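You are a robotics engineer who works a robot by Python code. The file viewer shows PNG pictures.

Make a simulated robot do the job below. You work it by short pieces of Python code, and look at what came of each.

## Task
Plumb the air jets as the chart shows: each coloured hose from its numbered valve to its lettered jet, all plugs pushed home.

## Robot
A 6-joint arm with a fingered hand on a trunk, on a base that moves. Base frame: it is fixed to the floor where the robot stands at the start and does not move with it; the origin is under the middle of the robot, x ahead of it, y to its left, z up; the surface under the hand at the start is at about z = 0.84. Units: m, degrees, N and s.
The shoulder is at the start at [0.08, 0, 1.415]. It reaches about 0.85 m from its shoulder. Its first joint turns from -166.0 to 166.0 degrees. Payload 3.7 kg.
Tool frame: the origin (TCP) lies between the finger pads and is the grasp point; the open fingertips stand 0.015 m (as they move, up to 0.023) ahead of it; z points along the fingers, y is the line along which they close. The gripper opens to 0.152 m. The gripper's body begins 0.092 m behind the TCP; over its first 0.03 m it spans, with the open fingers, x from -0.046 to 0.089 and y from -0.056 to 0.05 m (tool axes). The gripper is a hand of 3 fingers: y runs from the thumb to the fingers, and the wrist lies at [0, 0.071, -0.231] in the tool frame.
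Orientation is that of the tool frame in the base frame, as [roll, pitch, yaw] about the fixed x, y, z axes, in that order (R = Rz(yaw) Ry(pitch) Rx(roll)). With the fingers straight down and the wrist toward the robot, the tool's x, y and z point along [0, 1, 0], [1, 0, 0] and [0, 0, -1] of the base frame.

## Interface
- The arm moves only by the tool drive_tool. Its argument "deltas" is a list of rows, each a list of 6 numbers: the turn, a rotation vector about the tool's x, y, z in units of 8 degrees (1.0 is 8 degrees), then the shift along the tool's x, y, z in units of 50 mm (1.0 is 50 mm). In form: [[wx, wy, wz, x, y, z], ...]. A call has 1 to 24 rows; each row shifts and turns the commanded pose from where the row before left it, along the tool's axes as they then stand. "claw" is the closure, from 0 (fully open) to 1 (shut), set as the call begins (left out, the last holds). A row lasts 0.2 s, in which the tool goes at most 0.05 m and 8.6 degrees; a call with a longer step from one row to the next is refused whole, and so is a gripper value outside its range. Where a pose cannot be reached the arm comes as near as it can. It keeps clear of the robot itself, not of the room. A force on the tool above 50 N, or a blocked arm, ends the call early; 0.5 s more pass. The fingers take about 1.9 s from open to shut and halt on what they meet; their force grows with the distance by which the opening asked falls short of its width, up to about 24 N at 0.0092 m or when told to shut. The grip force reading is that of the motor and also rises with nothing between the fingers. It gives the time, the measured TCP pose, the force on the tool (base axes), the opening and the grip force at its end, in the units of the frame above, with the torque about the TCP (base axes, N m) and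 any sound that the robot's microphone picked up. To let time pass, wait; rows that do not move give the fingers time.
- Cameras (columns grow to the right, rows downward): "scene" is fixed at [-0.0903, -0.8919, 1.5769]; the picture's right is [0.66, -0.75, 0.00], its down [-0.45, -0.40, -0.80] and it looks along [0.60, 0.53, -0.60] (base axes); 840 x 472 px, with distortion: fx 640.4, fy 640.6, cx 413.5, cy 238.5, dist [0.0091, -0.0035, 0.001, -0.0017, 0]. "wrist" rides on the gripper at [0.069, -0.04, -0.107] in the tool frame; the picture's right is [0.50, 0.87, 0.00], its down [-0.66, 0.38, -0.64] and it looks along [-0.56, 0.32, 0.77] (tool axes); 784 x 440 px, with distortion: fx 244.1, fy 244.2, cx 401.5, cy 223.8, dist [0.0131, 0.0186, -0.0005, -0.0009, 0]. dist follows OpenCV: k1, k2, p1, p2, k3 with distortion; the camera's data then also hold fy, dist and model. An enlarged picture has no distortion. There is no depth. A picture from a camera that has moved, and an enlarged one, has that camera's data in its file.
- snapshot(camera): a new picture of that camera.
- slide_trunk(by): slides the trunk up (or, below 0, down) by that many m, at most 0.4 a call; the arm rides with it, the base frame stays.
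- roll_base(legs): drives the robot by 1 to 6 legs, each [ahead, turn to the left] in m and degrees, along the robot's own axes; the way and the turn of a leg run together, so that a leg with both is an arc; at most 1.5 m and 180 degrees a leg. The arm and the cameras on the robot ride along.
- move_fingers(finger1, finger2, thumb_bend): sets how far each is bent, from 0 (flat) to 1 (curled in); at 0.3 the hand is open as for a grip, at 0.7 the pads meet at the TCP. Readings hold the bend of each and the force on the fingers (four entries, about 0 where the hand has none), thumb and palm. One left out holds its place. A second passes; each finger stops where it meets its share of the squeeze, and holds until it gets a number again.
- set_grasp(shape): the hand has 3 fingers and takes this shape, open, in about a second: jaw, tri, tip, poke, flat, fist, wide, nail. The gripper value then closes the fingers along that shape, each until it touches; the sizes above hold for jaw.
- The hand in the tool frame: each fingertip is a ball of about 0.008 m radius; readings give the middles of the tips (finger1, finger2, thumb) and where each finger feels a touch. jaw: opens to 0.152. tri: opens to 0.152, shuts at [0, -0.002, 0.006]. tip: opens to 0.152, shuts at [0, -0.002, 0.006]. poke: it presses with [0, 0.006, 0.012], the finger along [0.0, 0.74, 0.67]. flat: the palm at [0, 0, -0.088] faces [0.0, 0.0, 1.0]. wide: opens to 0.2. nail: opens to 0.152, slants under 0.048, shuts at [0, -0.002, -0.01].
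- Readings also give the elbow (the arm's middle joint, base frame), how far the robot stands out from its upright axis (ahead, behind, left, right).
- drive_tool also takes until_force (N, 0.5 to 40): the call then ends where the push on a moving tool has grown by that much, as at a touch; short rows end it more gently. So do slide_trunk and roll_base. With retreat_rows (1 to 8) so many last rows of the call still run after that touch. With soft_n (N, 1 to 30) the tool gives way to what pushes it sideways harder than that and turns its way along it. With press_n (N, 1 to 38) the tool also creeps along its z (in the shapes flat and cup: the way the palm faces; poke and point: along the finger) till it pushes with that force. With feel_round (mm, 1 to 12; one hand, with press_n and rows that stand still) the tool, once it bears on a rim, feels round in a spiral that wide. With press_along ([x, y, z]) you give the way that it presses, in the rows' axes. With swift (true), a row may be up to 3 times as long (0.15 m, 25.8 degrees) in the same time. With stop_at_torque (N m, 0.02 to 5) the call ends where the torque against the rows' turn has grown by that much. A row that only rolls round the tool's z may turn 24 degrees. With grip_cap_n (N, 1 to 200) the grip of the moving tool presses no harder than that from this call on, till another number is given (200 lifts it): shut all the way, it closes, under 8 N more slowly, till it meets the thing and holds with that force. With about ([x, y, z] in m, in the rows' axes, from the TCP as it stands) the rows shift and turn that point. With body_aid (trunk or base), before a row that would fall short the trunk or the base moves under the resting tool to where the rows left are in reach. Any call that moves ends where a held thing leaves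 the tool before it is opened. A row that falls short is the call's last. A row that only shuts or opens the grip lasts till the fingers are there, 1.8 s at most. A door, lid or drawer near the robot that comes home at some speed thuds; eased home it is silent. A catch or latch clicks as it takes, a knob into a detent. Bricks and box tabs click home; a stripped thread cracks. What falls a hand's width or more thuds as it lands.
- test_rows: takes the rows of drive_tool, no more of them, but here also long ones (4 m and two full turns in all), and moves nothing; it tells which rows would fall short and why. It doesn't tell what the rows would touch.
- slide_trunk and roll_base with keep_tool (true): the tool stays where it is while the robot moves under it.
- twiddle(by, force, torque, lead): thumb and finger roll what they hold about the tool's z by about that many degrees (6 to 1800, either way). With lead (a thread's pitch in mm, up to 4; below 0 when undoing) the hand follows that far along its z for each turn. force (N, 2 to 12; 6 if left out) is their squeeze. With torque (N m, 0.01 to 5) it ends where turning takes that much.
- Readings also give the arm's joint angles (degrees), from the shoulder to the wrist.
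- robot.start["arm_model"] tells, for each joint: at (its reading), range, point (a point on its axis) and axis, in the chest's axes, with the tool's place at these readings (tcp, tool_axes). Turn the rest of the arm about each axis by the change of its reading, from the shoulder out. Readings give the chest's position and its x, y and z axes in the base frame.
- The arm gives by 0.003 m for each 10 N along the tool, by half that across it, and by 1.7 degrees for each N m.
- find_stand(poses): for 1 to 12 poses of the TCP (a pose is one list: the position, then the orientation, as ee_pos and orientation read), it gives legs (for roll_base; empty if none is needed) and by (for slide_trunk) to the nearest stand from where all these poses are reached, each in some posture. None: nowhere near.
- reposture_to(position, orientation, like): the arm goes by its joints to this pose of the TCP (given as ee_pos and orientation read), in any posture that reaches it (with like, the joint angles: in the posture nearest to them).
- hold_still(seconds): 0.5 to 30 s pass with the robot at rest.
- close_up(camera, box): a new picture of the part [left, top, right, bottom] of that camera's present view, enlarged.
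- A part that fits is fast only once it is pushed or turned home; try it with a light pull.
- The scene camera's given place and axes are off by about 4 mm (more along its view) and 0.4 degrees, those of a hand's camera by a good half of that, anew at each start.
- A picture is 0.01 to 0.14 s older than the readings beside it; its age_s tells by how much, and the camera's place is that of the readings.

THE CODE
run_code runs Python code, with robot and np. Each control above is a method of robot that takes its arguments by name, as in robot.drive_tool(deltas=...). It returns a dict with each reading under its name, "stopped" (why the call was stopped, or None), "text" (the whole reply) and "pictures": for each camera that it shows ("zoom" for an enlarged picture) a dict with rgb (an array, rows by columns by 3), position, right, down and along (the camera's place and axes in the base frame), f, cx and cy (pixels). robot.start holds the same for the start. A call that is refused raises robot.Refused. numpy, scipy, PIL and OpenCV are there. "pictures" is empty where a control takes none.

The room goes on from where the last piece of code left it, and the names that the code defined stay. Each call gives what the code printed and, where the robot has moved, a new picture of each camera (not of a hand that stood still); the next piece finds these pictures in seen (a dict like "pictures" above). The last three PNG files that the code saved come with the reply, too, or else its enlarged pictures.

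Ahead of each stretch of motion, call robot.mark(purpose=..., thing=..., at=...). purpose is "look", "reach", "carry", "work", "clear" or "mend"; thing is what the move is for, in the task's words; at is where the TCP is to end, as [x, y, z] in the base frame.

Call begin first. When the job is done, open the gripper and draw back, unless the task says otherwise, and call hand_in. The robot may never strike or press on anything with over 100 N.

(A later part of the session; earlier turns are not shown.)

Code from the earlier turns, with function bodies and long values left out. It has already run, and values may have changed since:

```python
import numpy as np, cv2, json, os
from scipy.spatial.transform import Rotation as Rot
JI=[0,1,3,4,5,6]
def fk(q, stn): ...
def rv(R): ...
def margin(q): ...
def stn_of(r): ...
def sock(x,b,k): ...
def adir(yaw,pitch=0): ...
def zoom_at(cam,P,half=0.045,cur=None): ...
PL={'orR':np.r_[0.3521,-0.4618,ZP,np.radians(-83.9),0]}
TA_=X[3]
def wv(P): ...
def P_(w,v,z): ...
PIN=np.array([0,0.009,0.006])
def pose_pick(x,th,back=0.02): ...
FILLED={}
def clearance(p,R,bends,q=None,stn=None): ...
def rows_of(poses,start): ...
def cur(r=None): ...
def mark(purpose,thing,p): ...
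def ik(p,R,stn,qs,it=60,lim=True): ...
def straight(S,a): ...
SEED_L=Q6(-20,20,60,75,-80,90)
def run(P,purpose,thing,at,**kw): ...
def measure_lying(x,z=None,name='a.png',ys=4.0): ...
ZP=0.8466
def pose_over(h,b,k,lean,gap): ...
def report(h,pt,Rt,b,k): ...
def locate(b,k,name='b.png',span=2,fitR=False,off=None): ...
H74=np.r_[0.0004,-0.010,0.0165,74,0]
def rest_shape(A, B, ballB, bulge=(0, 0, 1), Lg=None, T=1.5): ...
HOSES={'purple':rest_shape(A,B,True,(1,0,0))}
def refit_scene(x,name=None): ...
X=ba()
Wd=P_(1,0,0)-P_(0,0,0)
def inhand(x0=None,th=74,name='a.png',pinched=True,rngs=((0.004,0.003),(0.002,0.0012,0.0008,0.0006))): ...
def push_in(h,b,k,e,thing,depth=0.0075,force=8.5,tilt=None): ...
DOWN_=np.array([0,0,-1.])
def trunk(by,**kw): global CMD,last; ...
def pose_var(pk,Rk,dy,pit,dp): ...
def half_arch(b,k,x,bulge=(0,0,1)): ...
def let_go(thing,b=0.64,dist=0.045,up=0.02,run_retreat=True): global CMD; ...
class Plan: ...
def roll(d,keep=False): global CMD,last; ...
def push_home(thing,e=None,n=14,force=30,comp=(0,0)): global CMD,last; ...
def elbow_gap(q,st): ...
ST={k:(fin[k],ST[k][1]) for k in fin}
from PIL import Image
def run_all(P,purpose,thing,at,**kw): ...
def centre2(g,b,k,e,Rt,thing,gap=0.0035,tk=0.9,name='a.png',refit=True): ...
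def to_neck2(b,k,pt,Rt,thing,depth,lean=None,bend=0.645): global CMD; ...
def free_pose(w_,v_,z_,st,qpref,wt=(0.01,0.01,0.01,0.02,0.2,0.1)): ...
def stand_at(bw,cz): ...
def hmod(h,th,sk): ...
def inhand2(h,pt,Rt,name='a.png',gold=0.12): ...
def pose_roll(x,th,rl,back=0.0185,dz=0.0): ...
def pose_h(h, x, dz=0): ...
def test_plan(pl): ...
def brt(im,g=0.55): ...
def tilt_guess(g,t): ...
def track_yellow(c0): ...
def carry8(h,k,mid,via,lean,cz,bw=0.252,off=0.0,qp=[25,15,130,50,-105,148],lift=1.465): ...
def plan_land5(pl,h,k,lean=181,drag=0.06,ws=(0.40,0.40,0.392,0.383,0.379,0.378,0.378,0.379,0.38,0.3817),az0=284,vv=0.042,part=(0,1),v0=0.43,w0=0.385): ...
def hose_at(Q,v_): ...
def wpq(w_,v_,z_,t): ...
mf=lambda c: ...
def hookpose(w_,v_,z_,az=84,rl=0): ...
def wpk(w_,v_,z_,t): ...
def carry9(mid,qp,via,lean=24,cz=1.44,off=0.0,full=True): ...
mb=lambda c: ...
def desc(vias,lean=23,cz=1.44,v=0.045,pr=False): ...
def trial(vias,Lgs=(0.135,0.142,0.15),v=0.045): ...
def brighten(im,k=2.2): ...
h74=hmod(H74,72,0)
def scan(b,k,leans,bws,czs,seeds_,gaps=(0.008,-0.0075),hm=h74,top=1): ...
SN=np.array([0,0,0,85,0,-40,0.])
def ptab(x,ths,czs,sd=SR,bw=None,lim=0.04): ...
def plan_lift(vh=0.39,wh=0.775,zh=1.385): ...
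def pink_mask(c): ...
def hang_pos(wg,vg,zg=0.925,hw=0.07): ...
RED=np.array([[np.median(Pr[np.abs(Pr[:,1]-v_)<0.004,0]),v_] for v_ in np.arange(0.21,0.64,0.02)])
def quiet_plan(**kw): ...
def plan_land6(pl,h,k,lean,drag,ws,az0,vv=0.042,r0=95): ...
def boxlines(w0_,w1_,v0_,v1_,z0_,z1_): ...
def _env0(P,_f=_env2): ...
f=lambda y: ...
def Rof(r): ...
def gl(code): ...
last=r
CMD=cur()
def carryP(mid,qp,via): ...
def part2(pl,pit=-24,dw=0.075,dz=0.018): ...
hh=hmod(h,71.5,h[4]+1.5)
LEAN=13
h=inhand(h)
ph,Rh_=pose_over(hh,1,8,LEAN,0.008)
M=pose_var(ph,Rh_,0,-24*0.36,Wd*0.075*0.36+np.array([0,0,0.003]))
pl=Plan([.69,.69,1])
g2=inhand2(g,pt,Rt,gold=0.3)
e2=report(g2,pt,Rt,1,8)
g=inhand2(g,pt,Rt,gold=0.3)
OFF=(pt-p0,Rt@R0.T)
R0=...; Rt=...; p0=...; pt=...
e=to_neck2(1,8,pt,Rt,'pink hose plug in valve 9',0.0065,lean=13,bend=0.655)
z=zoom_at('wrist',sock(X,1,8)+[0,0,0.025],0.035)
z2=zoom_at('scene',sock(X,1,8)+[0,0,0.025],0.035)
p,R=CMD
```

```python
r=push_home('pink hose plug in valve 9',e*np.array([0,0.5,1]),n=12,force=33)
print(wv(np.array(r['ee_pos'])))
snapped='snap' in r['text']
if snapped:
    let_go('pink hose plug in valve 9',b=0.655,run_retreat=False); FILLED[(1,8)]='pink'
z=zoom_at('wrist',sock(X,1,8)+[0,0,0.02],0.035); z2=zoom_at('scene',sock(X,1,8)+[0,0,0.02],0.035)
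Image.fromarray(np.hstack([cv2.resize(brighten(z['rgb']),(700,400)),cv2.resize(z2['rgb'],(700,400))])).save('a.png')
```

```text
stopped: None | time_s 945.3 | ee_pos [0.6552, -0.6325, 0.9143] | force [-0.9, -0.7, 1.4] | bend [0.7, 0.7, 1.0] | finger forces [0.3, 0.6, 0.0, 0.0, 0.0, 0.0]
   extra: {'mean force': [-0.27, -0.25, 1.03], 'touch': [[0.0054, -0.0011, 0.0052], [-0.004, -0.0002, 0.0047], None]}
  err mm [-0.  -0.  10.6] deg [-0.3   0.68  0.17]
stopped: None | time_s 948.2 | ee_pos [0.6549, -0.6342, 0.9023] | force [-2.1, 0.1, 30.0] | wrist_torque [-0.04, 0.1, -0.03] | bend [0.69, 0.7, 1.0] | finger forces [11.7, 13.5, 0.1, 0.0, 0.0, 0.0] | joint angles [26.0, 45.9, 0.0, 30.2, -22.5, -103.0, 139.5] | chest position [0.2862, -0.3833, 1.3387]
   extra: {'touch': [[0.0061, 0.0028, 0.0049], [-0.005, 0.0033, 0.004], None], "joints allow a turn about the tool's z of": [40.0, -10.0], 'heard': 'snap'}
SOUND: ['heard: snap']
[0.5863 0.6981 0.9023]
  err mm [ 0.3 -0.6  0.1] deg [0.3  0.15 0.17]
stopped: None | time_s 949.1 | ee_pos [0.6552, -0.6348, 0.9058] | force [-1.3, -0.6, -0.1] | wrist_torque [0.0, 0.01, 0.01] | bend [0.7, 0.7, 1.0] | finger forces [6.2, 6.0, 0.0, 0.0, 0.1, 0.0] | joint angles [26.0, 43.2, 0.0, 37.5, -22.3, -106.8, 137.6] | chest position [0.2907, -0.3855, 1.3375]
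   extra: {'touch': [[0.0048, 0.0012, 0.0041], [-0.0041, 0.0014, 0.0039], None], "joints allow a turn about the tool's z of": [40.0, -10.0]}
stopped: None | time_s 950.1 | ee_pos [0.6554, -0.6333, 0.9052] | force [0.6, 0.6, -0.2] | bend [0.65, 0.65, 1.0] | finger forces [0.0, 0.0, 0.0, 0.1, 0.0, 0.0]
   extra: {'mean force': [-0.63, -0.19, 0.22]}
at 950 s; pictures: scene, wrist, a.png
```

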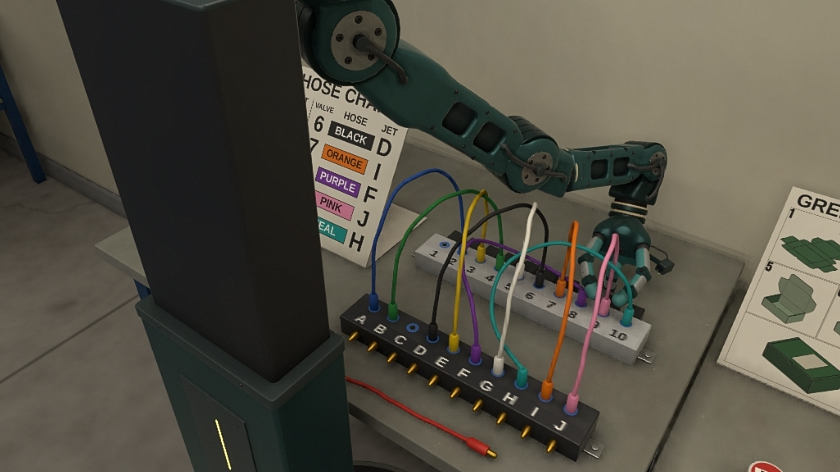

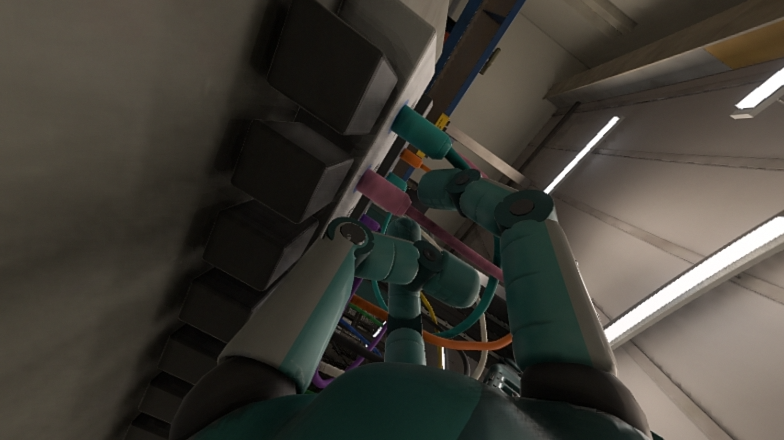

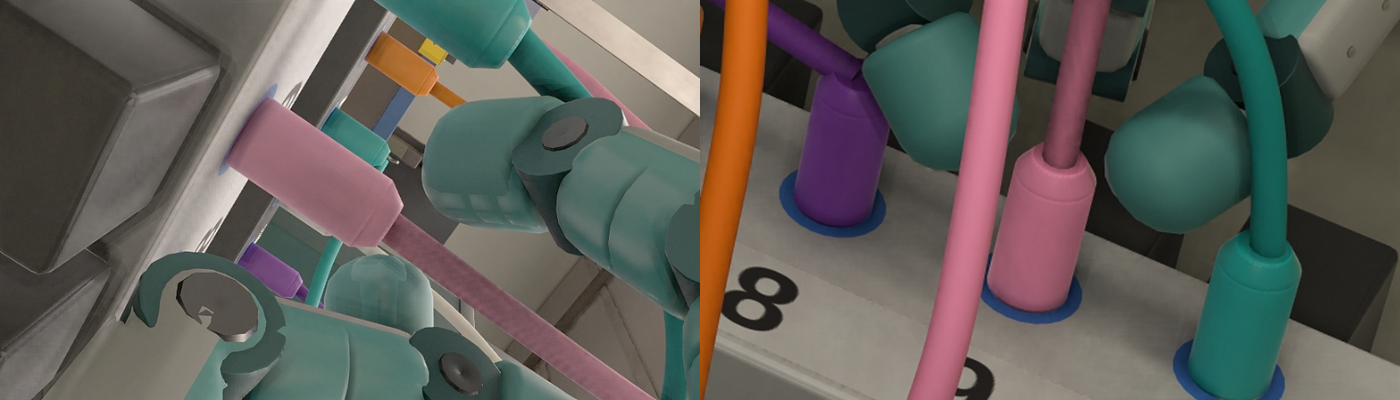

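```python
Qk=rest_shape((wv(sock(X,0,9)),DOWN_),(wv(sock(X,1,8)),DOWN_),True,bulge=(0,0,1),Lg=0.16,T=0.6); HOSES['pink']=Qk; ST['pink']=(Qk,(1,1))
stn=stn_of(last)
print('valve 1'); scan(1,0,(160,165,170,175),(-0.14,),(1.33,1.36,1.39,1.42,1.45),(SN,),top=5)
scan(1,0,(167,),(-0.10,-0.06),(1.36,1.39,1.42,1.45),(SN,),top=8)
print('jet C')
for bw in (-0.14,-0.12,-0.10,-0.08):
    for cz in (1.36,1.39,1.42,1.45):
        st_=stand_at(bw,cz); o=[]
        for gap in (0.03,-0.007):
            ph,Rh_=pose_over(h74,0,2,181,gap); q,e_=ik(ph,Rh_,st_,SN,it=30,lim=False); o.append((round(margin(q)),int(q[3]),round(float(elbow_gap(q,st_)),3)))
        print(bw,cz,o)
print({k:(round(float(v[0]),3),v[1]) for k,v in clearance(ph,Rh_,[.69,.69,1],q,st_).items() if v[0]<0.03})
print(np.round(wv(PL['redR'][:3]),4),np.degrees(PL['redR'][3]-TA_)%360,np.round(wv(PL['redL'][:3]),4),np.degrees(PL['redL'][3]-TA_)%360)
```

```text
valve 1
160 0.13 -0.14 1.33 43 [-11, 27, 70, -16, -69, 32] {'valves': (0.015, 'f3.1'), 'chart': (0.003, 'cam'), 'plug2': (0.012, 'f2.tip'), 'h_blue': (0.015, 'f2.tip')}
160 0.13 -0.14 1.36 49 [-11, 27, 62, -17, -62, 34] {'valves': (0.015, 'f3.1'), 'chart': (0.003, 'cam'), 'plug2': (0.012, 'f2.tip'), 'h_blue': (0.015, 'f2.tip')}
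160 0.13 -0.14 1.39 51 [-11, 29, 53, -19, -55, 37] {'valves': (0.015, 'f3.1'), 'chart': (0.003, 'cam'), 'plug2': (0.012, 'f2.tip'), 'h_blue': (0.015, 'f2.tip')}
160 0.13 -0.14 1.42 38 [-11, 32, 40, -21, -46, 41] {'valves': (0.015, 'f3.1'), 'chart': (0.003, 'cam'), 'plug2': (0.012, 'f2.tip'), 'h_blue': (0.015, 'f2.tip')}
165 0.47 -0.14 1.33 44 [-9, 25, 72, -13, -68, 24] {'valves': (0.016, 'f3.1'), 'chart': (0.012, 'cam'), 'plug2': (0.01, 'f2.tip'), 'h_blue': (0.0, 'flange')}
165 0.47 -0.14 1.36 50 [-9, 26, 65, -13, -61, 26] {'valves': (0.016, 'f3.1'), 'chart': (0.012, 'cam'), 'plug2': (0.01, 'f2.tip'), 'h_blue': (0.0, 'flange')}
165 0.47 -0.14 1.39 55 [-9, 27, 57, -14, -54, 28] {'valves': (0.016, 'f3.1'), 'chart': (0.012, 'cam'), 'plug2': (0.01, 'f2.tip'), 'h_blue': (0.0, 'flange')}
165 0.47 -0.14 1.42 43 [-9, 29, 45, -16, -46, 31] {'valves': (0.016, 'f3.1'), 'chart': (0.012, 'cam'), 'plug2': (0.01, 'f2.tip'), 'h_blue': (0.0, 'flange')}
165 0.42 -0.14 1.45 21 [-9, 37, 23, -22, -32, 38] {'valves': (0.016, 'f3.1'), 'chart': (0.012, 'cam'), 'plug2': (0.01, 'f2.tip'), 'h_blue': (0.0, 'flange')}
170 0.78 -0.14 1.33 44 [-7, 24, 74, -9, -67, 16] {'valves': (0.017, 'f3.1'), 'chart': (0.02, 'cam'), 'plugA': (0.025, 'body'), 'plug2': (0.008, 'f2.tip'), 'h_blue': (-0.016, 'flange')}
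170 0.78 -0.14 1.36 51 [-7, 24, 67, -9, -61, 17] {'valves': (0.017, 'f3.1'), 'chart': (0.02, 'cam'), 'plugA': (0.025, 'body'), 'plug2': (0.008, 'f2.tip'), 'h_blue': (-0.016, 'flange')}
170 0.78 -0.14 1.39 57 [-7, 25, 59, -10, -54, 19] {'valves': (0.017, 'f3.1'), 'chart': (0.02, 'cam'), 'plugA': (0.025, 'body'), 'plug2': (0.008, 'f2.tip'), 'h_blue': (-0.016, 'flange')}
170 0.78 -0.14 1.42 46 [-7, 28, 48, -11, -45, 21] {'valves': (0.017, 'f3.1'), 'chart': (0.02, 'cam'), 'plugA': (0.025, 'body'), 'plug2': (0.008, 'f2.tip'), 'h_blue': (-0.016, 'flange')}
170 0.77 -0.14 1.45 28 [-7, 33, 30, -14, -33, 25] {'valves': (0.017, 'f3.1'), 'chart': (0.02, 'cam'), 'plugA': (0.025, 'body'), 'plug2': (0.008, 'f2.tip'), 'h_blue': (-0.016, 'flange')}
175 1.12 -0.14 1.33 45 [-4, 23, 75, -4, -67, 8] {'valves': (0.017, 'f3.1'), 'plugA': (0.021, 'body'), 'plug2': (0.006, 'f2.tip'), 'h_green': (0.012, 'flange'), 'h_blue': (-0.033, 'flange')}
175 1.12 -0.14 1.36 51 [-4, 24, 69, -5, -60, 9] {'valves': (0.017, 'f3.1'), 'plugA': (0.021, 'body'), 'plug2': (0.006, 'f2.tip'), 'h_green': (0.012, 'flange'), 'h_blue': (-0.033, 'flange')}
175 1.12 -0.14 1.39 58 [-4, 25, 60, -5, -53, 10] {'valves': (0.017, 'f3.1'), 'plugA': (0.021, 'body'), 'plug2': (0.006, 'f2.tip'), 'h_green': (0.012, 'flange'), 'h_blue': (-0.033, 'flange')}
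175 1.12 -0.14 1.42 48 [-4, 27, 50, -6, -45, 11] {'valves': (0.017, 'f3.1'), 'plugA': (0.021, 'body'), 'plug2': (0.006, 'f2.tip'), 'h_green': (0.012, 'flange'), 'h_blue': (-0.033, 'flange')}
175 0.92 -0.14 1.45 31 [-4, 32, 33, -7, -34, 13] {'valves': (0.017, 'f3.1'), 'plugA': (0.021, 'body'), 'plug2': (0.006, 'f2.tip'), 'h_green': (0.012, 'flange'), 'h_blue': (-0.033, 'flange')}
167 0.60 -0.1 1.36 46 [-9, 17, 78, -12, -66, 22] {'valves': (0.017, 'f3.1'), 'chart': (0.015, 'cam'), 'plug2': (0.009, 'f2.tip'), 'h_blue': (-0.006, 'flange')}
167 0.60 -0.1 1.39 52 [-9, 18, 71, -12, -59, 24] {'valves': (0.017, 'f3.1'), 'chart': (0.015, 'cam'), 'plug2': (0.009, 'f2.tip'), 'h_blue': (-0.006, 'flange')}
167 0.60 -0.1 1.42 59 [-9, 19, 62, -13, -52, 26] {'valves': (0.017, 'f3.1'), 'chart': (0.015, 'cam'), 'plug2': (0.009, 'f2.tip'), 'h_blue': (-0.006, 'flange')}
167 0.60 -0.1 1.45 49 [-9, 22, 51, -15, -44, 29] {'valves': (0.017, 'f3.1'), 'chart': (0.015, 'cam'), 'plug2': (0.009, 'f2.tip'), 'h_blue': (-0.006, 'flange')}
167 0.60 -0.06 1.36 43 [-10, 10, 89, -12, -69, 23] {'valves': (0.017, 'f3.1'), 'chart': (0.015, 'cam'), 'plug2': (0.009, 'f2.tip'), 'h_blue': (-0.006, 'flange')}
167 0.60 -0.06 1.39 49 [-10, 10, 82, -12, -63, 24] {'valves': (0.017, 'f3.1'), 'chart': (0.015, 'cam'), 'plug2': (0.009, 'f2.tip'), 'h_blue': (-0.006, 'flange')}
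167 0.60 -0.06 1.42 56 [-10, 11, 74, -13, -56, 26] {'valves': (0.017, 'f3.1'), 'chart': (0.015, 'cam'), 'plug2': (0.009, 'f2.tip'), 'h_blue': (-0.006, 'flange')}
167 0.60 -0.06 1.45 63 [-10, 13, 65, -15, -49, 28] {'valves': (0.017, 'f3.1'), 'chart': (0.015, 'cam'), 'plug2': (0.009, 'f2.tip'), 'h_blue': (-0.006, 'flange')}
jet C
-0.14 1.36 [(29, 118, 0.126), (36, 111, 0.12)]
-0.14 1.39 [(35, 112, 0.121), (42, 104, 0.12)]
-0.14 1.42 [(41, 106, 0.12), (49, 97, 0.123)]
-0.14 1.45 [(48, 99, 0.122), (57, 89, 0.129)]
-0.12 1.36 [(26, 121, 0.107), (33, 113, 0.102)]
-0.12 1.39 [(32, 115, 0.103), (40, 107, 0.102)]
-0.12 1.42 [(38, 108, 0.102), (47, 100, 0.105)]
-0.12 1.45 [(45, 102, 0.104), (54, 92, 0.111)]
-0.1 1.36 [(23, 123, 0.089), (30, 116, 0.085)]
-0.1 1.39 [(29, 117, 0.085), (37, 110, 0.085)]
-0.1 1.42 [(35, 111, 0.084), (44, 103, 0.088)]
-0.1 1.45 [(42, 104, 0.087), (52, 95, 0.094)]
-0.08 1.36 [(21, 126, 0.072), (28, 118, 0.068)]
-0.08 1.39 [(27, 120, 0.068), (35, 112, 0.068)]
-0.08 1.42 [(33, 113, 0.068), (42, 105, 0.072)]
-0.08 1.45 [(40, 107, 0.071), (49, 97, 0.078)]
{'jets': (0.006, 'f3.0'), 'nozzles': (0.011, 'f3.0'), 'plugD': (0.007, 'f2.1'), 'plugB': (0.008, 'f1.1'), 'h_black': (0.008, 'f2.1'), 'h_green': (0.01, 'f1.1')}
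[0.281  0.6692 0.8461] 269.9377876622667 [0.2807 0.1712 0.8461] 89.93162800016817
at 950 s; pictures: none, as the robot has not moved
```

```python
xR=np.array(PL['redR'],float); xLr=np.array(PL['redL'],float); xR[2]=ZP; xLr[2]=ZP
stR=stand_at(-0.09,1.465)
for nm,x_,sd in (('L',xLr,SEED_L),('R',xR,np.array([30,10,0,80,-60,-70,-100.]))):
    for bw in (-0.12,-0.09,-0.06):
        for cz in (1.43,1.465):
            s_=stand_at(bw,cz); pk_,Rk_=pose_pick(x_,74,0.0185); q,e_=ik(pk_,Rk_,s_,sd,lim=False); cl=clearance(pk_,Rk_,[.64,.64,1],q,s_)
            print(nm,bw,cz,round(e_,4),round(margin(q)),np.round(q[JI]).astype(int).tolist(),{k:(round(float(v[0]),3),v[1]) for k,v in cl.items() if v[0]<0.03 and k!='table'})
class PlanAt(Plan):
    pass
pl=Plan([.69,.69,1]); print({k:(type(v).__name__) for k,v in vars(pl).items()})
```

```text
L -0.12 1.43 0.0 38 [-17, 6, 84, 55, -77, 99] {}
L -0.12 1.465 0.0 43 [-17, 7, 74, 57, -72, 92] {}
L -0.09 1.43 0.0 39 [-19, 1, 90, 55, -76, 101] {}
L -0.09 1.465 0.0 44 [-19, 2, 81, 56, -71, 94] {}
L -0.06 1.43 0.0 40 [-21, -4, 95, 54, -75, 103] {}
L -0.06 1.465 0.0 45 [-21, -2, 86, 56, -70, 96] {}
R -0.12 1.43 0.0 42 [19, 8, 81, -54, -73, -101] {'jets': (-0.001, 'f2.1'), 'nozzles': (-0.001, 'f2.1')}
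R -0.12 1.465 0.0 47 [19, 9, 72, -57, -68, -94] {'jets': (-0.001, 'f2.1'), 'nozzles': (-0.001, 'f2.1')}
R -0.09 1.43 0.0 43 [21, 3, 88, -54, -72, -103] {'jets': (-0.001, 'f2.1'), 'nozzles': (-0.001, 'f2.1')}
R -0.09 1.465 0.0 48 [21, 4, 78, -56, -67, -96] {'jets': (-0.001, 'f2.1'), 'nozzles': (-0.001, 'f2.1')}
R -0.06 1.43 0.0 44 [23, -2, 93, -53, -71, -105] {'jets': (-0.001, 'f2.1'), 'nozzles': (-0.001, 'f2.1')}
R -0.06 1.465 0.0 49 [23, -1, 84, -56, -66, -99] {'jets': (-0.001, 'f2.1'), 'nozzles': (-0.001, 'f2.1')}
{'st': 'tuple', 'q': 'ndarray', 'pose': 'tuple', 't': 'int', 'bends': 'list', 'fr': 'list', 'steps': 'list', 'ok': 'bool'}
at 950 s; pictures: none, as the robot has not moved
```

```python
print([type(a).__name__ for a in pl.fr[0]] if pl.fr else None, len(pl.fr), pl.fr[0][0] if pl.fr else None)
def plan_from(pose,st_,sd,bends):
    pl=Plan(bends); q,e_=ik(pose[0],pose[1],st_,sd,lim=False); pl.st=st_; pl.q=q; pl.pose=pose
    f0=list(pl.fr[0]); f0[1]=pose[0]; f0[2]=pose[1]; f0[3]=q; f0[4]=st_; pl.fr=[tuple(f0)]; return pl
Qr=straight(wv(xR[:3]),wv(adir(xR[3]))); Qr[3:-3,0]=np.interp(Qr[3:-3,1],RED[:,1],RED[:,0]); print(np.round(Qr[[0,2,-3,-1]],3))
hN=hmod(H74,74,0)
def carryR(pl,h_,via,lean=168,gap=0.01):
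    ph,Rh_=pose_over(h_,1,0,lean,gap); p0,R0=pl.pose; d=rv(Rh_@R0.T)
    f=lambda w_,v_,z_,t,*k:(lambda R_:(P_(w_,v_,z_)-R_@PIN,R_)+k)(Rot.from_rotvec(d*t).as_matrix()@R0)
    pl.arm([f(*a) for a in via]+[(ph,Rh_,0.5)],v=0.04,w=8); return pl
pl=plan_from(pose_pick(xLr,74,0.0185),stR,SEED_L,[.69,.69,1])
carryR(pl,hN,[(0.285,0.19,0.885,0.03,0.6),(0.33,0.24,0.95,0.35),(0.42,0.32,0.965,0.72),(0.50,0.365,0.95,0.93),(0.56,0.395,0.932,1.0,0.8)])
STr={'red':(Qr,(0,0)),'blue':ST['blue'],'green':ST['green']}
fin=pl.sim(STr,'red',1,hN,Lg=0.145); print(np.round(fin['red'][::2],3))
```

```text
['int', 'ndarray', 'ndarray', 'ndarray', 'tuple'] 1 0
[[0.281 0.682 0.843]
 [0.281 0.639 0.846]
 [0.282 0.203 0.846]
 [0.282 0.16  0.843]]
rows 19 ikerr 0.0000 margin 19 (7, [-27, 4, 106, 19, -96, 84]) max dq 9 end [-9, 19, 55, -16, -42, 28] {'table': (0.018, 'f2.tip', 0), 'chart': (0.0223, 'cam', 18), 'plug2': (0.0187, 'f2.tip', 18), 'h_blue': (-0.0088, 'flange', 18)}
  touches: {'red/f2.tip': (2.1, 5.8), 'blue/f2.1': (2.5, 2.6), 'blue/f2.0': (2.6, 2.9), 'red/blue': (2.7, 5.8), 'red/f1.tip': (3.0, 3.0), 'red/f3.1': (3.1, 5.8), 'blue/body': (3.2, 3.3), 'blue/flange': (3.3, 3.7), 'red/f3.0': (3.8, 3.8), 'red/body': (3.9, 5.8)} T 4.3 
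[[0.24  0.602 0.845]
 [0.252 0.56  0.847]
 [0.265 0.519 0.85 ]
 [0.281 0.479 0.855]
 [0.303 0.442 0.864]
 [0.333 0.413 0.874]
 [0.371 0.394 0.884]
 [0.414 0.391 0.894]
 [0.455 0.398 0.905]
 [0.496 0.406 0.918]
 [0.538 0.408 0.929]
 [0.581 0.403 0.93 ]
 [0.581 0.403 0.887]]
at 950 s; pictures: a.png
```

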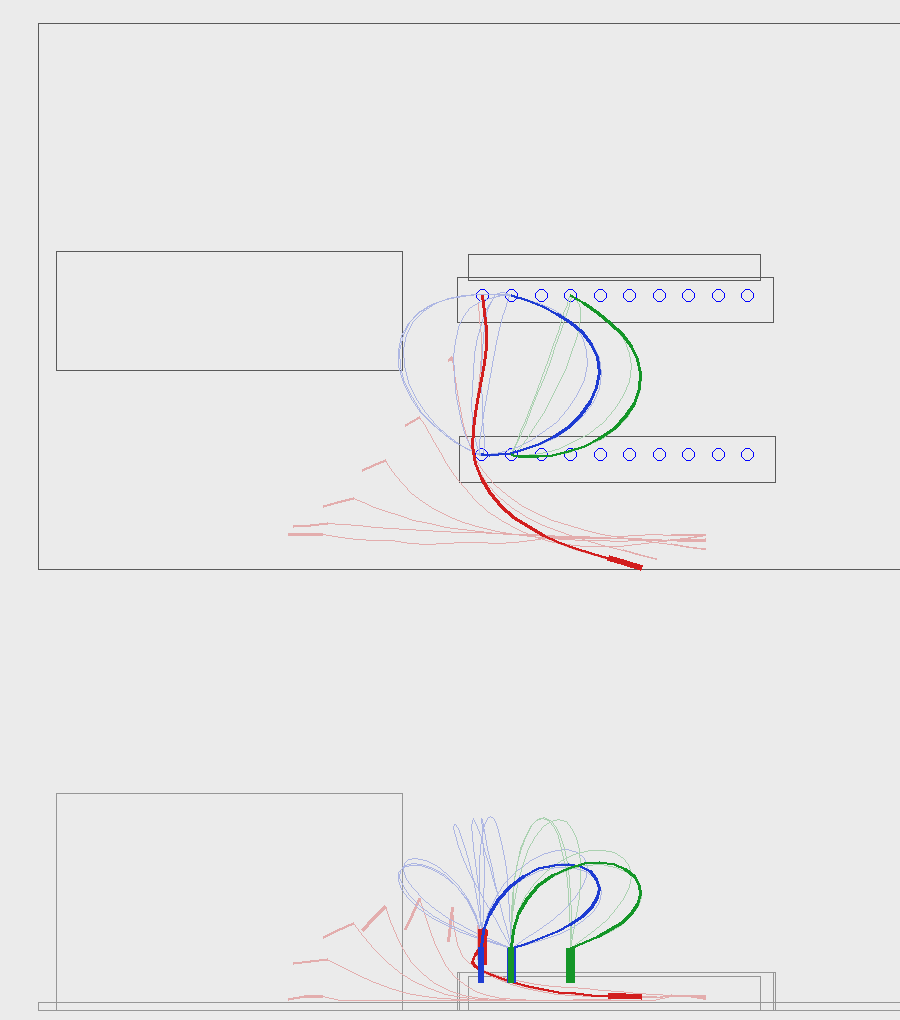

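```python
xl=np.r_[P_(0.36,0.075,ZP),TA_+np.radians(92),0]; Qh0=half_arch(0,2,xl)
for nm,via in (('a',[(0.362,0.10,0.885,0.03,0.6),(0.375,0.17,0.96,0.35),(0.43,0.29,0.985,0.72),(0.50,0.365,0.96,0.93),(0.56,0.395,0.935,1.0,0.8)]),
               ('b',[(0.362,0.10,0.885,0.03,0.6),(0.40,0.15,0.99,0.3),(0.49,0.27,1.08,0.6),(0.56,0.37,1.05,0.88),(0.578,0.395,0.97,1.0,0.8)])):
    pl=plan_from(pose_pick(xl,74,0.0185),stR,SEED_L,[.69,.69,1]); carryR(pl,hN,via)
    STr={'red':(Qh0,(1,0)),'blue':ST['blue'],'green':ST['green'],'yellow':ST['yellow'],'black':ST['black']}
    fin=pl.sim(STr,'red',1,hN,Lg=0.17,png=nm+'.png'); print(np.round(fin['red'][::2],3).tolist())
```

```text
rows 19 ikerr 0.0000 margin 19 (9, [-32, 11, 99, 7, -96, 74]) max dq 9 end [-9, 19, 55, -16, -42, 28] {'table': (0.0181, 'f2.tip', 0), 'chart': (0.0223, 'cam', 18), 'plug2': (0.0187, 'f2.tip', 18), 'h_blue': (-0.0088, 'flange', 18)}
  touches: {'red/green': (0.0, 5.8), 'green/yellow': (0.0, 5.8), 'yellow/black': (0.0, 5.8), 'blue/flange': (3.6, 5.8), 'red/blue': (3.8, 3.8)} T 4.3 
[[0.382, 0.476, 0.865], [0.382, 0.476, 0.908], [0.381, 0.476, 0.951], [0.386, 0.474, 0.995], [0.4, 0.468, 1.035], [0.427, 0.457, 1.067], [0.465, 0.443, 1.082], [0.505, 0.428, 1.076], [0.539, 0.416, 1.051], [0.561, 0.408, 1.015], [0.574, 0.404, 0.973], [0.581, 0.403, 0.93], [0.581, 0.403, 0.887]]
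rows 20 ikerr 0.0000 margin 5 (9, [-24, 26, 98, 10, -110, 70]) max dq 11 end [-9, 19, 55, -16, -42, 28] {'table': (0.0184, 'f2.tip', 0), 'chart': (0.0223, 'cam', 19), 'plug2': (0.0187, 'f2.tip', 19), 'h_blue': (-0.0088, 'flange', 19)}
  touches: {'red/green': (0.0, 6.0), 'green/yellow': (0.0, 6.0), 'yellow/black': (0.0, 6.0), 'blue/flange': (3.8, 6.0)} T 4.5 
[[0.382, 0.476, 0.865], [0.382, 0.476, 0.908], [0.381, 0.476, 0.951], [0.386, 0.474, 0.995], [0.4, 0.468, 1.035], [0.427, 0.457, 1.067], [0.465, 0.443, 1.082], [0.505, 0.428, 1.076], [0.539, 0.416, 1.051], [0.561, 0.408, 1.015], [0.574, 0.404, 0.973], [0.581, 0.403, 0.93], [0.581, 0.403, 0.887]]
at 950 s; pictures: a.png, b.png
```

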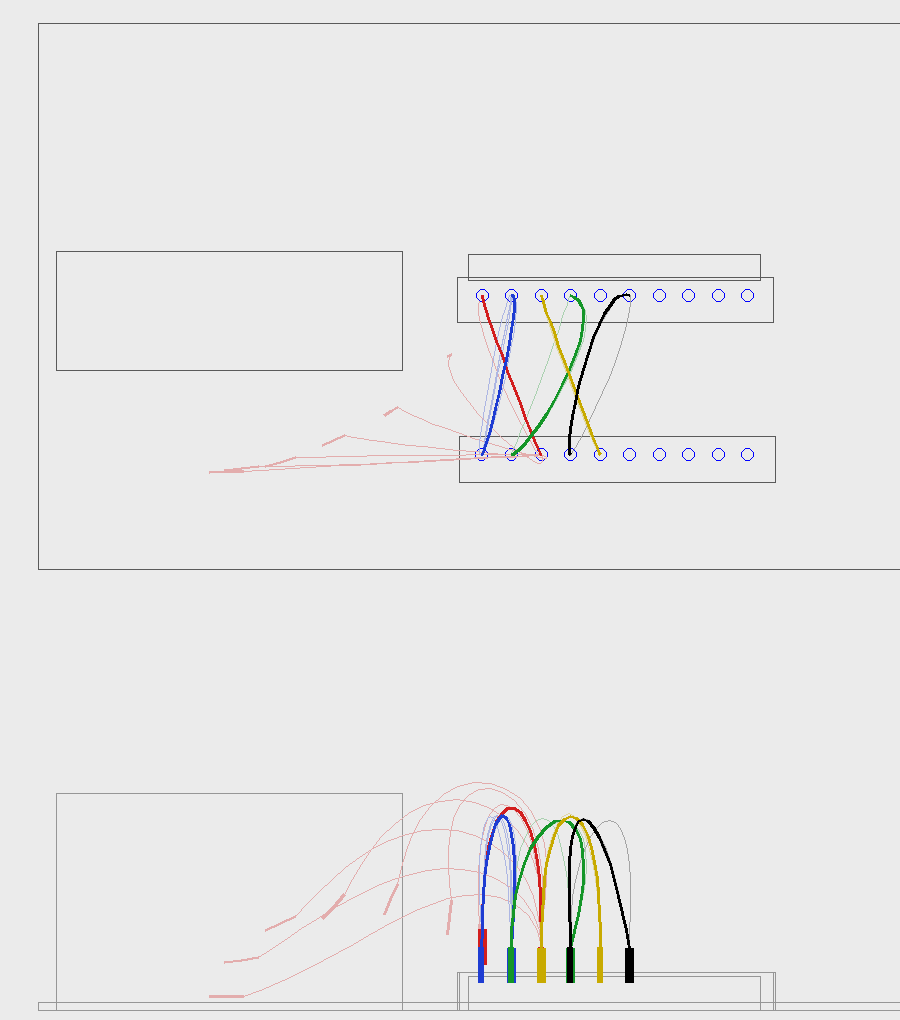

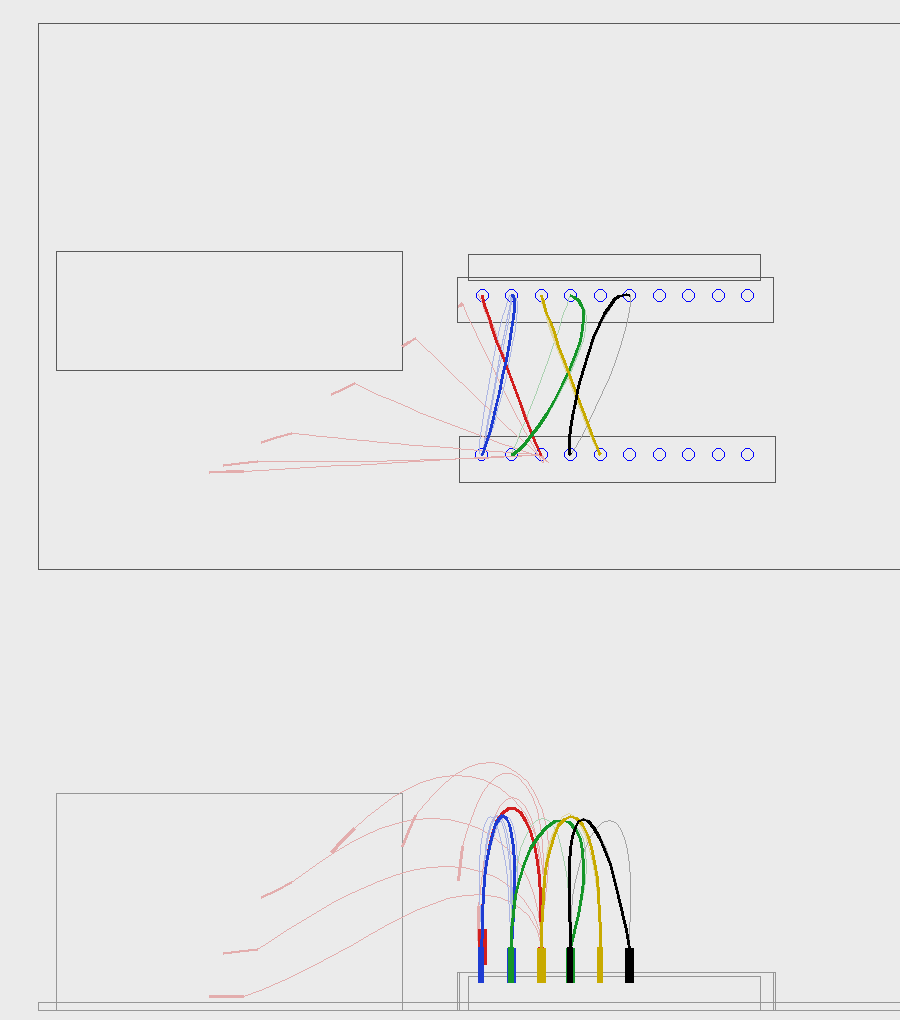

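```python
p,R=CMD; pl=Plan([.655,.655,1])
pB,RB,qB=free_pose(0.715,0.715,1.015,pl.st,[32,46,70,5,-95,125]); print(np.round(qB[JI]))
a_=pose_var(p,R,0,-5,Wd*0.018+np.array([0,0,0.004])); b_=pose_var(p,R,0,-24,Wd*0.07+np.array([0,0,0.024]))
pl.arm([a_+(0.5,),b_,(pB,RB)],v=0.04,w=8,show=0.03).trunk(1.452).roll(-0.12)
pkR_,RkR=pose_roll(xR,74,4)
pl.way((pkR_+[0,0,0.07]-Wd*0.008,RkR),np.array([20,8,0,80,-55,-72,-100.]),post=[(pkR_+[0,0,0.024]-Wd*0.002,RkR,0.55)],cl=0.03,v=0.048,w=8.2,zmin=0.91)
print(pl.ok,'elbow %.3f'%min(elbow_gap(f_[3],f_[4]) for f_ in pl.fr)); P=pl.steps[0][1]; print(robot.test_rows(deltas=rows_of(P,CMD))['text'][:100])
for p_,R_ in pl.steps[-1][1][::3]: print(np.round(wv(p_+R_@PIN),3),np.round(wv(R_[:,2]),2))
```

```text
[ 27.  24. 115.   1. -95. 125.]
rows 12 ikerr 0.0000 margin 4 (5, [27, 38, 78, -6, -111, 133]) max dq 10 end [27, 24, 115, 1, -95, 125] {'valves': (0.0297, 'f1.tip', 0), 'coils': (0.0137, 'f3.0', 0), 'plug10': (0.0101, 'f1.tip', 0), 'plug8': (0.0071, 'f2.tip', 0), 'plug9': (0.0003, 'f2.tip', 0), 'h_teal': (0.0093, 'f1.tip', 0), 'h_purple': (0.0012, 'upper', 11), 'h_orange': (0.025, 'f2.1', 0), 'h_black': (-0.0073, 'upper', 7), 'h_white': (-0.0033, 'upper', 6), 'h_green': (-0.0461, 'upper', 8), 'h_yellow': (-0.0545, 'upper', 8), 'h_blue': (0.0112, 'upper', 11), 'h_pink': (0.0018, 'f2.tip', 0)}
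ride {'h_purple': (0.005, 'upper'), 'h_black': (-0.005, 'upper'), 'h_white': (0.008, 'fore'), 'h_green': (-0.048, 'upper'), 'h_yellow': (-0.052, 'upper'), 'h_blue': (0.013, 'upper')} 
ride {'h_green': (0.021, 'upper'), 'h_yellow': (0.014, 'upper')} 
rows 35 ikerr 0.0000 margin 9 (13, [25, 9, 108, -12, -106, 24]) max dq 8 end [20, 5, 85, -53, -70, -100] {'jets': (0.0175, 'f2.1', 34), 'nozzles': (0.0179, 'f2.tip', 34)}
True elbow 0.196
every row is in reach
fingertips at the last pose, as now bent (base frame): [[0.789, -0.651, 1.025]
[0.345 0.705 1.125] [ 0.01  0.6  -0.8 ]
[0.343 0.705 1.103] [ 0.05  0.69 -0.72]
[0.341 0.706 1.08 ] [ 0.14  0.76 -0.64]
[0.34  0.704 1.057] [ 0.26  0.77 -0.58]
[0.339 0.699 1.033] [ 0.39  0.73 -0.57]
[0.336 0.691 1.01 ] [ 0.49  0.64 -0.59]
[0.332 0.681 0.987] [ 0.54  0.53 -0.66]
[0.323 0.671 0.967] [ 0.53  0.41 -0.74]
[0.311 0.664 0.95 ] [ 0.45  0.32 -0.83]
[0.296 0.659 0.936] [ 0.32  0.27 -0.91]
[0.281 0.655 0.925] [ 0.15  0.26 -0.95]
[0.277 0.651 0.886] [ 0.07  0.28 -0.96]
at 950 s; pictures: scene, wrist
```

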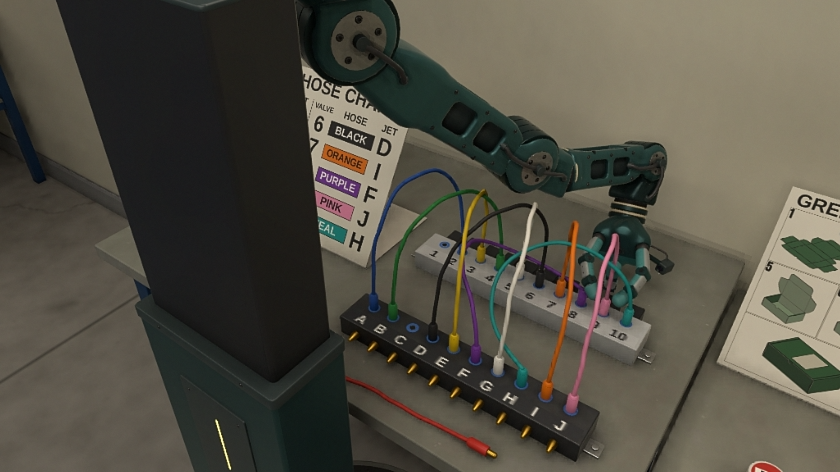

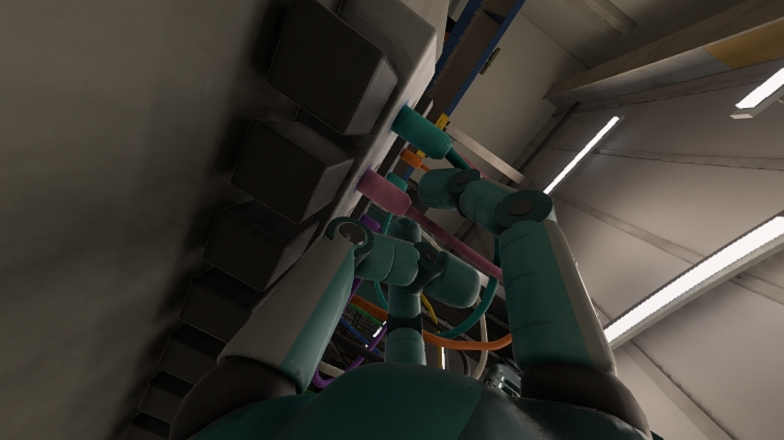

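```python
for q4,q6 in ((75,-100),(85,-105),(95,-105),(85,-90),(100,-108)):
    q=np.array([27,47,0,q4,0,q6,132.]); p_,R_=fk(q,stn)[:2]; cl=clearance(p_,R_,[.655,.655,1],q,stn)
    print(q4,q6,np.round(wv(p_+R_@PIN),3),np.round(wv(R_[:,2]),2),{k:(round(float(v[0]),3),v[1]) for k,v in cl.items() if v[0]<0.06})
```

```text
75 -100 [0.76  0.737 1.009] [-0.33  0.37 -0.87] {'wall': (0.037, 'cam'), 'h_black': (0.03, 'upper'), 'h_white': (0.027, 'upper'), 'h_green': (0.036, 'upper'), 'h_yellow': (0.032, 'upper')}
85 -105 [0.758 0.736 1.051] [-0.26  0.4  -0.88] {'wall': (0.047, 'cam'), 'h_black': (0.03, 'upper'), 'h_white': (0.027, 'upper'), 'h_green': (0.036, 'upper'), 'h_yellow': (0.032, 'upper')}
95 -105 [0.767 0.741 1.097] [-0.12  0.48 -0.87] {'wall': (0.057, 'cam'), 'h_black': (0.03, 'upper'), 'h_white': (0.027, 'upper'), 'h_green': (0.036, 'upper'), 'h_yellow': (0.032, 'upper')}
85 -90 [0.809 0.764 1.069] [-0.06  0.51 -0.86] {'wall': (0.025, 'cam'), 'poster': (0.057, 'f1.1'), 'h_black': (0.03, 'upper'), 'h_white': (0.027, 'upper'), 'h_green': (0.036, 'upper'), 'h_yellow': (0.032, 'upper')}
100 -108 [0.759 0.737 1.115] [-0.1   0.49 -0.87] {'h_black': (0.03, 'upper'), 'h_white': (0.027, 'upper'), 'h_green': (0.036, 'upper'), 'h_yellow': (0.032, 'upper')}
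at 950 s; pictures: none, as the robot has not moved
```

```python
p,R=CMD; pl=Plan([.655,.655,1])
a_=pose_var(p,R,0,-5,Wd*0.018+np.array([0,0,0.002])); b_=pose_var(p,R,0,-24,Wd*0.078+np.array([0,0,0.02]))
c_=fk(np.array([27,46.5,0,70,-1,-105,128.]),pl.st)[:2]; d_=fk(np.array([26,46,0,86,-1,-105,116.]),pl.st)[:2]
pl.arm([a_+(0.5,),b_,tuple(c_),tuple(d_)],v=0.042,w=8,show=0.03).trunk(1.44).roll(-0.12)
pl.way((pkR_+[0,0,0.07]-Wd*0.008,RkR),np.array([20,8,0,80,-55,-72,-100.]),post=[(pkR_+[0,0,0.024]-Wd*0.002,RkR,0.55)],cl=0.035,v=0.048,w=8.2,zmin=0.91)
print(pl.ok,'elbow %.3f'%min(elbow_gap(f_[3],f_[4]) for f_ in pl.fr)); P=pl.steps[0][1]; print(robot.test_rows(deltas=rows_of(P,CMD))['text'][:100])
for p_,R_ in pl.steps[-1][1][::3]: print(np.round(wv(p_+R_@PIN),3),np.round(wv(R_[:,2]),2))
```

```text
rows 11 ikerr 0.0000 margin 7 (3, [27, 44, 53, -10, -108, 136]) max dq 6 end [26, 46, 86, -1, -105, 116] {'valves': (0.0288, 'f1.tip', 0), 'coils': (0.0127, 'f3.0', 0), 'plug10': (0.0097, 'f1.tip', 0), 'plug8': (0.0064, 'f2.tip', 0), 'plug9': (-0.0003, 'f2.tip', 0), 'h_teal': (0.0091, 'f1.tip', 0), 'h_purple': (0.0067, 'f2.tip', 0), 'h_orange': (0.0248, 'f2.1', 0), 'h_black': (0.0168, 'upper', 0), 'h_white': (0.0144, 'upper', 0), 'h_green': (0.0147, 'upper', 0), 'h_yellow': (0.0101, 'upper', 0), 'h_pink': (0.0017, 'f2.tip', 0)}
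ride {'h_white': (0.027, 'upper'), 'h_yellow': (0.028, 'upper')} 
ride {} 
rows 34 ikerr 0.0000 margin 10 (0, [25, 45, 86, -2, -105, 112]) max dq 8 end [20, 5, 88, -53, -72, -102] {'jets': (0.0175, 'f2.1', 33), 'nozzles': (0.0179, 'f2.tip', 33)}
True elbow 0.145
every row is in reach
fingertips at the last pose, as now bent (base frame): [[0.851, -0.683, 1.066]
[0.401 0.745 1.157] [-0.18  0.61 -0.77]
[0.402 0.748 1.136] [-0.08  0.78 -0.62]
[0.387 0.746 1.112] [ 0.1   0.87 -0.48]
[0.363 0.737 1.091] [ 0.31  0.87 -0.37]
[0.338 0.722 1.072] [ 0.51  0.79 -0.33]
[0.321 0.707 1.049] [ 0.66  0.66 -0.35]
[0.312 0.696 1.016] [ 0.73  0.51 -0.45]
[0.306 0.69  0.974] [ 0.71  0.37 -0.59]
[0.301 0.687 0.935] [ 0.6   0.27 -0.76]
[0.293 0.68  0.91 ] [ 0.39  0.23 -0.89]
[0.278 0.658 0.912] [ 0.13  0.26 -0.96]
[0.279 0.651 0.873] [ 0.07  0.28 -0.96]
at 950 s; pictures: scene, wrist
```

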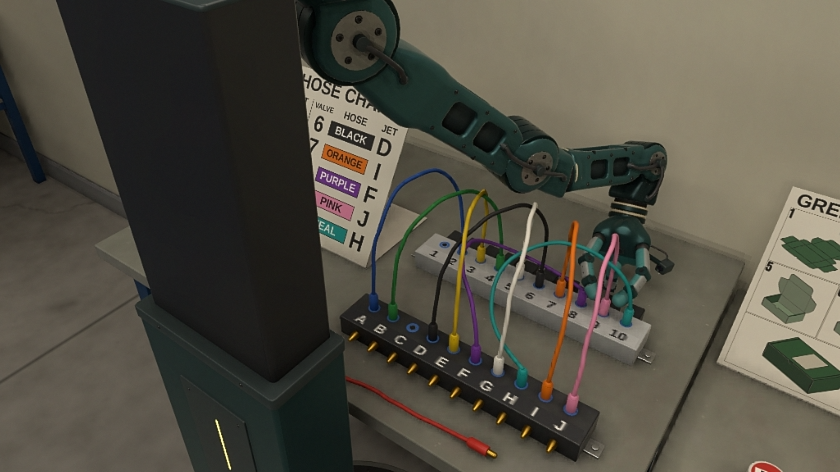

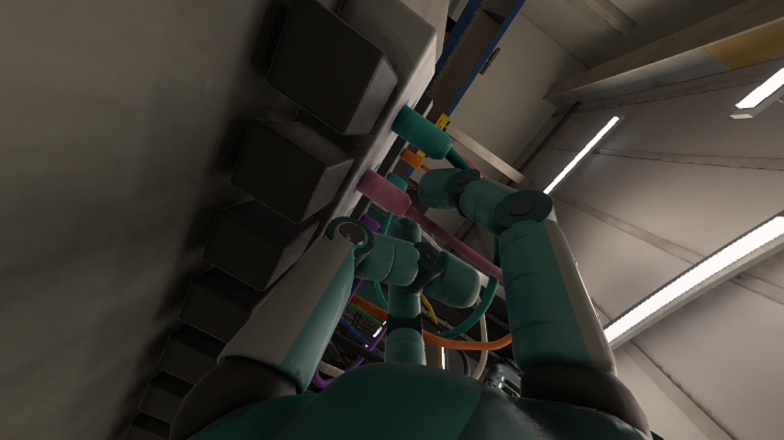

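```python
run(P,'clear','pink hose plug in valve 9',P[-1][0])
mark('reach','red hose plug',pkR_)
stn=stn_of(last); trunk(1.44-stn[3]); stn=stn_of(last); w0=wv(np.array([stn[0],stn[1],0]))[0]
r=roll(-0.122-w0); stn=stn_of(last)
xR=refit_scene(xR,name='b.png')
pkR_,RkR=pose_roll(xR,74,4); pl=Plan([.655,.655,1])
pl.way((pkR_+[0,0,0.07]-Wd*0.008,RkR),np.array([20,8,0,80,-55,-72,-100.]),post=[(pkR_+[0,0,0.024]-Wd*0.002,RkR,0.55)],cl=0.035,v=0.048,w=8.2,zmin=0.92)
print(pl.ok,'elbow %.3f'%min(elbow_gap(f_[3],f_[4]) for f_ in pl.fr)); P=pl.steps[0][1]; q=np.array(last['joint angles'],float)
for i,(p_,R_) in enumerate(P):
    q,e_=ik(p_,R_,stn,q,lim=False)
    if i%3==0 or i==len(P)-1:
        cl=clearance(p_,R_,[.655,.655,1],q,stn); print(i,np.round(wv(p_+R_@PIN),3),np.round(q[JI]).astype(int).tolist(),{k:(round(float(v[0]),3),v[1]) for k,v in cl.items() if v[0]<0.04})
```

```text
err mm [-1.  -1.5  3.9] deg [ 0.21 -0.34 -0.04]
stopped: None | time_s 953.0 | ee_pos [0.8497, -0.6654, 1.0635] | force [0.5, 0.5, -0.1] | wrist_torque [0.0, -0.01, 0.01] | bend [0.65, 0.65, 1.0] | finger forces [0.0, 0.1, 0.1, 0.1, 0.1, 0.0] | joint angles [26.2, 46.2, 0.0, 86.6, -0.7, -105.6, 116.0] | chest position [0.291, -0.3853, 1.3378]
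   extra: {"joints allow a turn about the tool's z of": [60.0, -20.0]}
stopped: None | time_s 954.8 | ee_pos [0.8481, -0.6662, 1.1641] | force [0.4, -0.4, -0.5] | joint angles [26.2, 46.6, 0.0, 86.5, -0.8, -106.0, 116.0] | chest position [0.2905, -0.3859, 1.4379]
stopped: None | time_s 957.7 | ee_pos [0.484, -0.6947, 1.165] | force [-0.4, 0.1, -0.6] | finger forces [0.0, 0.1, 0.0, 0.0, 0.0, 0.0] | robot x, y, heading [-0.0751, -0.4158, 4.2] | chest position [-0.073, -0.4123, 1.4367]
  base w,v [-0.115   0.4026] heading 4.1
scene: [0.2811 0.6692 0.8466] yaw -88.6 [107] 0.049
rows 34 ikerr 0.0000 margin 8 (14, [32, 24, 102, -18, -107, -6]) max dq 9 end [21, 4, 91, -52, -71, -104] {'jets': (0.0182, 'f2.1', 33), 'nozzles': (0.0183, 'f2.tip', 33)}
True elbow 0.188
0 [0.399 0.748 1.157] [26, 45, 88, -1, -106, 112] {}
3 [0.391 0.758 1.127] [26, 37, 93, -3, -107, 89] {}
6 [0.393 0.774 1.111] [27, 32, 95, -5, -107, 64] {}
9 [0.398 0.785 1.104] [29, 28, 97, -9, -107, 38] {}
12 [0.401 0.785 1.1  ] [31, 26, 100, -14, -107, 12] {}
15 [0.395 0.769 1.093] [33, 23, 104, -19, -107, -14] {'h_pink': (0.035, 'f1.1')}
18 [0.377 0.74  1.08 ] [33, 19, 110, -25, -107, -39] {'h_pink': (0.036, 'f1.tip')}
21 [0.346 0.706 1.058] [32, 14, 116, -31, -105, -63] {}
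24 [0.31  0.676 1.029] [30, 9, 119, -37, -101, -85] {}
27 [0.281 0.659 0.99 ] [26, 5, 116, -43, -93, -101] {}
30 [0.273 0.652 0.932] [22, 3, 105, -48, -80, -111] {}
33 [0.279 0.651 0.873] [21, 4, 91, -52, -71, -104] {'table': (0.025, 'f1.tip'), 'jets': (0.018, 'f2.1'), 'nozzles': (0.018, 'f2.tip')}
at 958 s; pictures: scene, wrist, b.png
```

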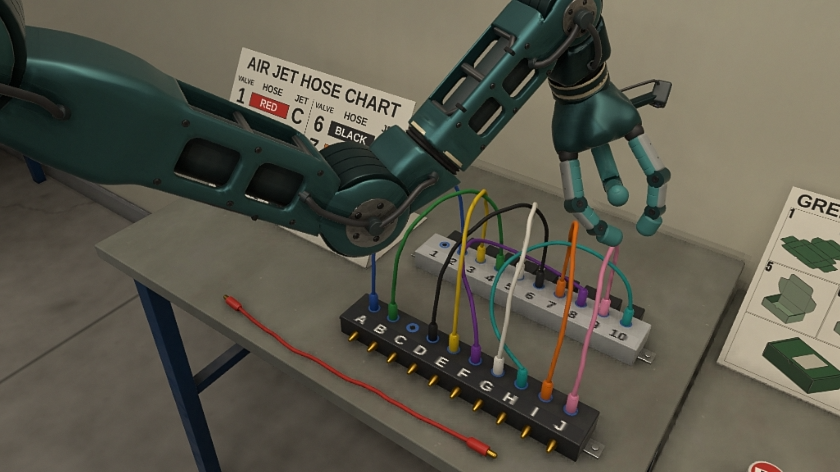

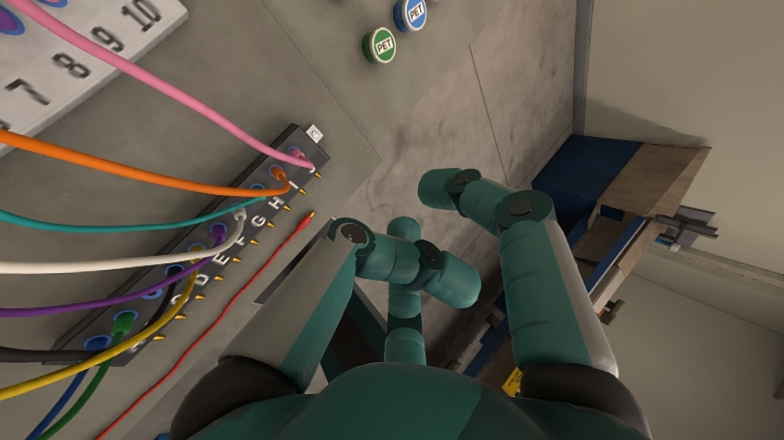

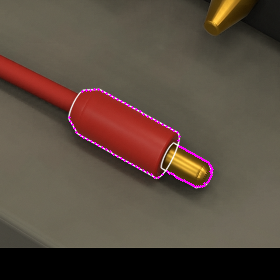

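```python
r=run_all(P,'reach','red hose plug',pkR_)
xm=measure_lying(xR)
p,R=cur(); rel=R.T@(xm[:3]-adir(xm[3])*0.0185-p)-PIN; print('plug rel. to pinch (tool) mm',np.round(rel*1000,1))
for rl,b in ((4,0.655),(2,0.655)):
    pk_,Rk_=pose_roll(np.r_[xm[:2],ZP,xm[3],0],74,rl); print(rl,{k:(round(float(v[0]),4),v[1]) for k,v in clearance(pk_,Rk_,[b,b,1]).items() if v[0]<0.02})
```

```text
err mm [-1.   0.8 -1.3] deg [ 0.4   0.05 -0.01]
stopped: None | time_s 965.4 | ee_pos [0.3432, -0.6248, 0.8795] | force [0.7, 0.0, 0.1] | wrist_torque [-0.02, -0.04, -0.01] | bend [0.65, 0.65, 1.0] | finger forces [0.0, 0.0, 0.0, 0.1, 0.0, 0.1] | joint angles [20.5, 3.5, 0.0, 90.4, -51.5, -70.8, -104.2] | chest position [-0.0729, -0.4122, 1.4367]
   extra: {"joints allow a turn about the tool's z of": [80.0, -50.0]}
plug [0.2807 0.6689 0.8465] yaw -88.2 shift mm [-0.5  0.2 -0.1] [93] 0.062
plug rel. to pinch (tool) mm [-0.8  6.  24.3]
4 {'table': (0.001, 'f1.tip'), 'jets': (0.0065, 'f2.1'), 'nozzles': (0.0018, 'f2.1')}
2 {'table': (0.0015, 'f1.tip'), 'jets': (0.0048, 'f2.1'), 'nozzles': (0.001, 'f2.1')}
at 965 s; pictures: scene, wrist, a.png
```

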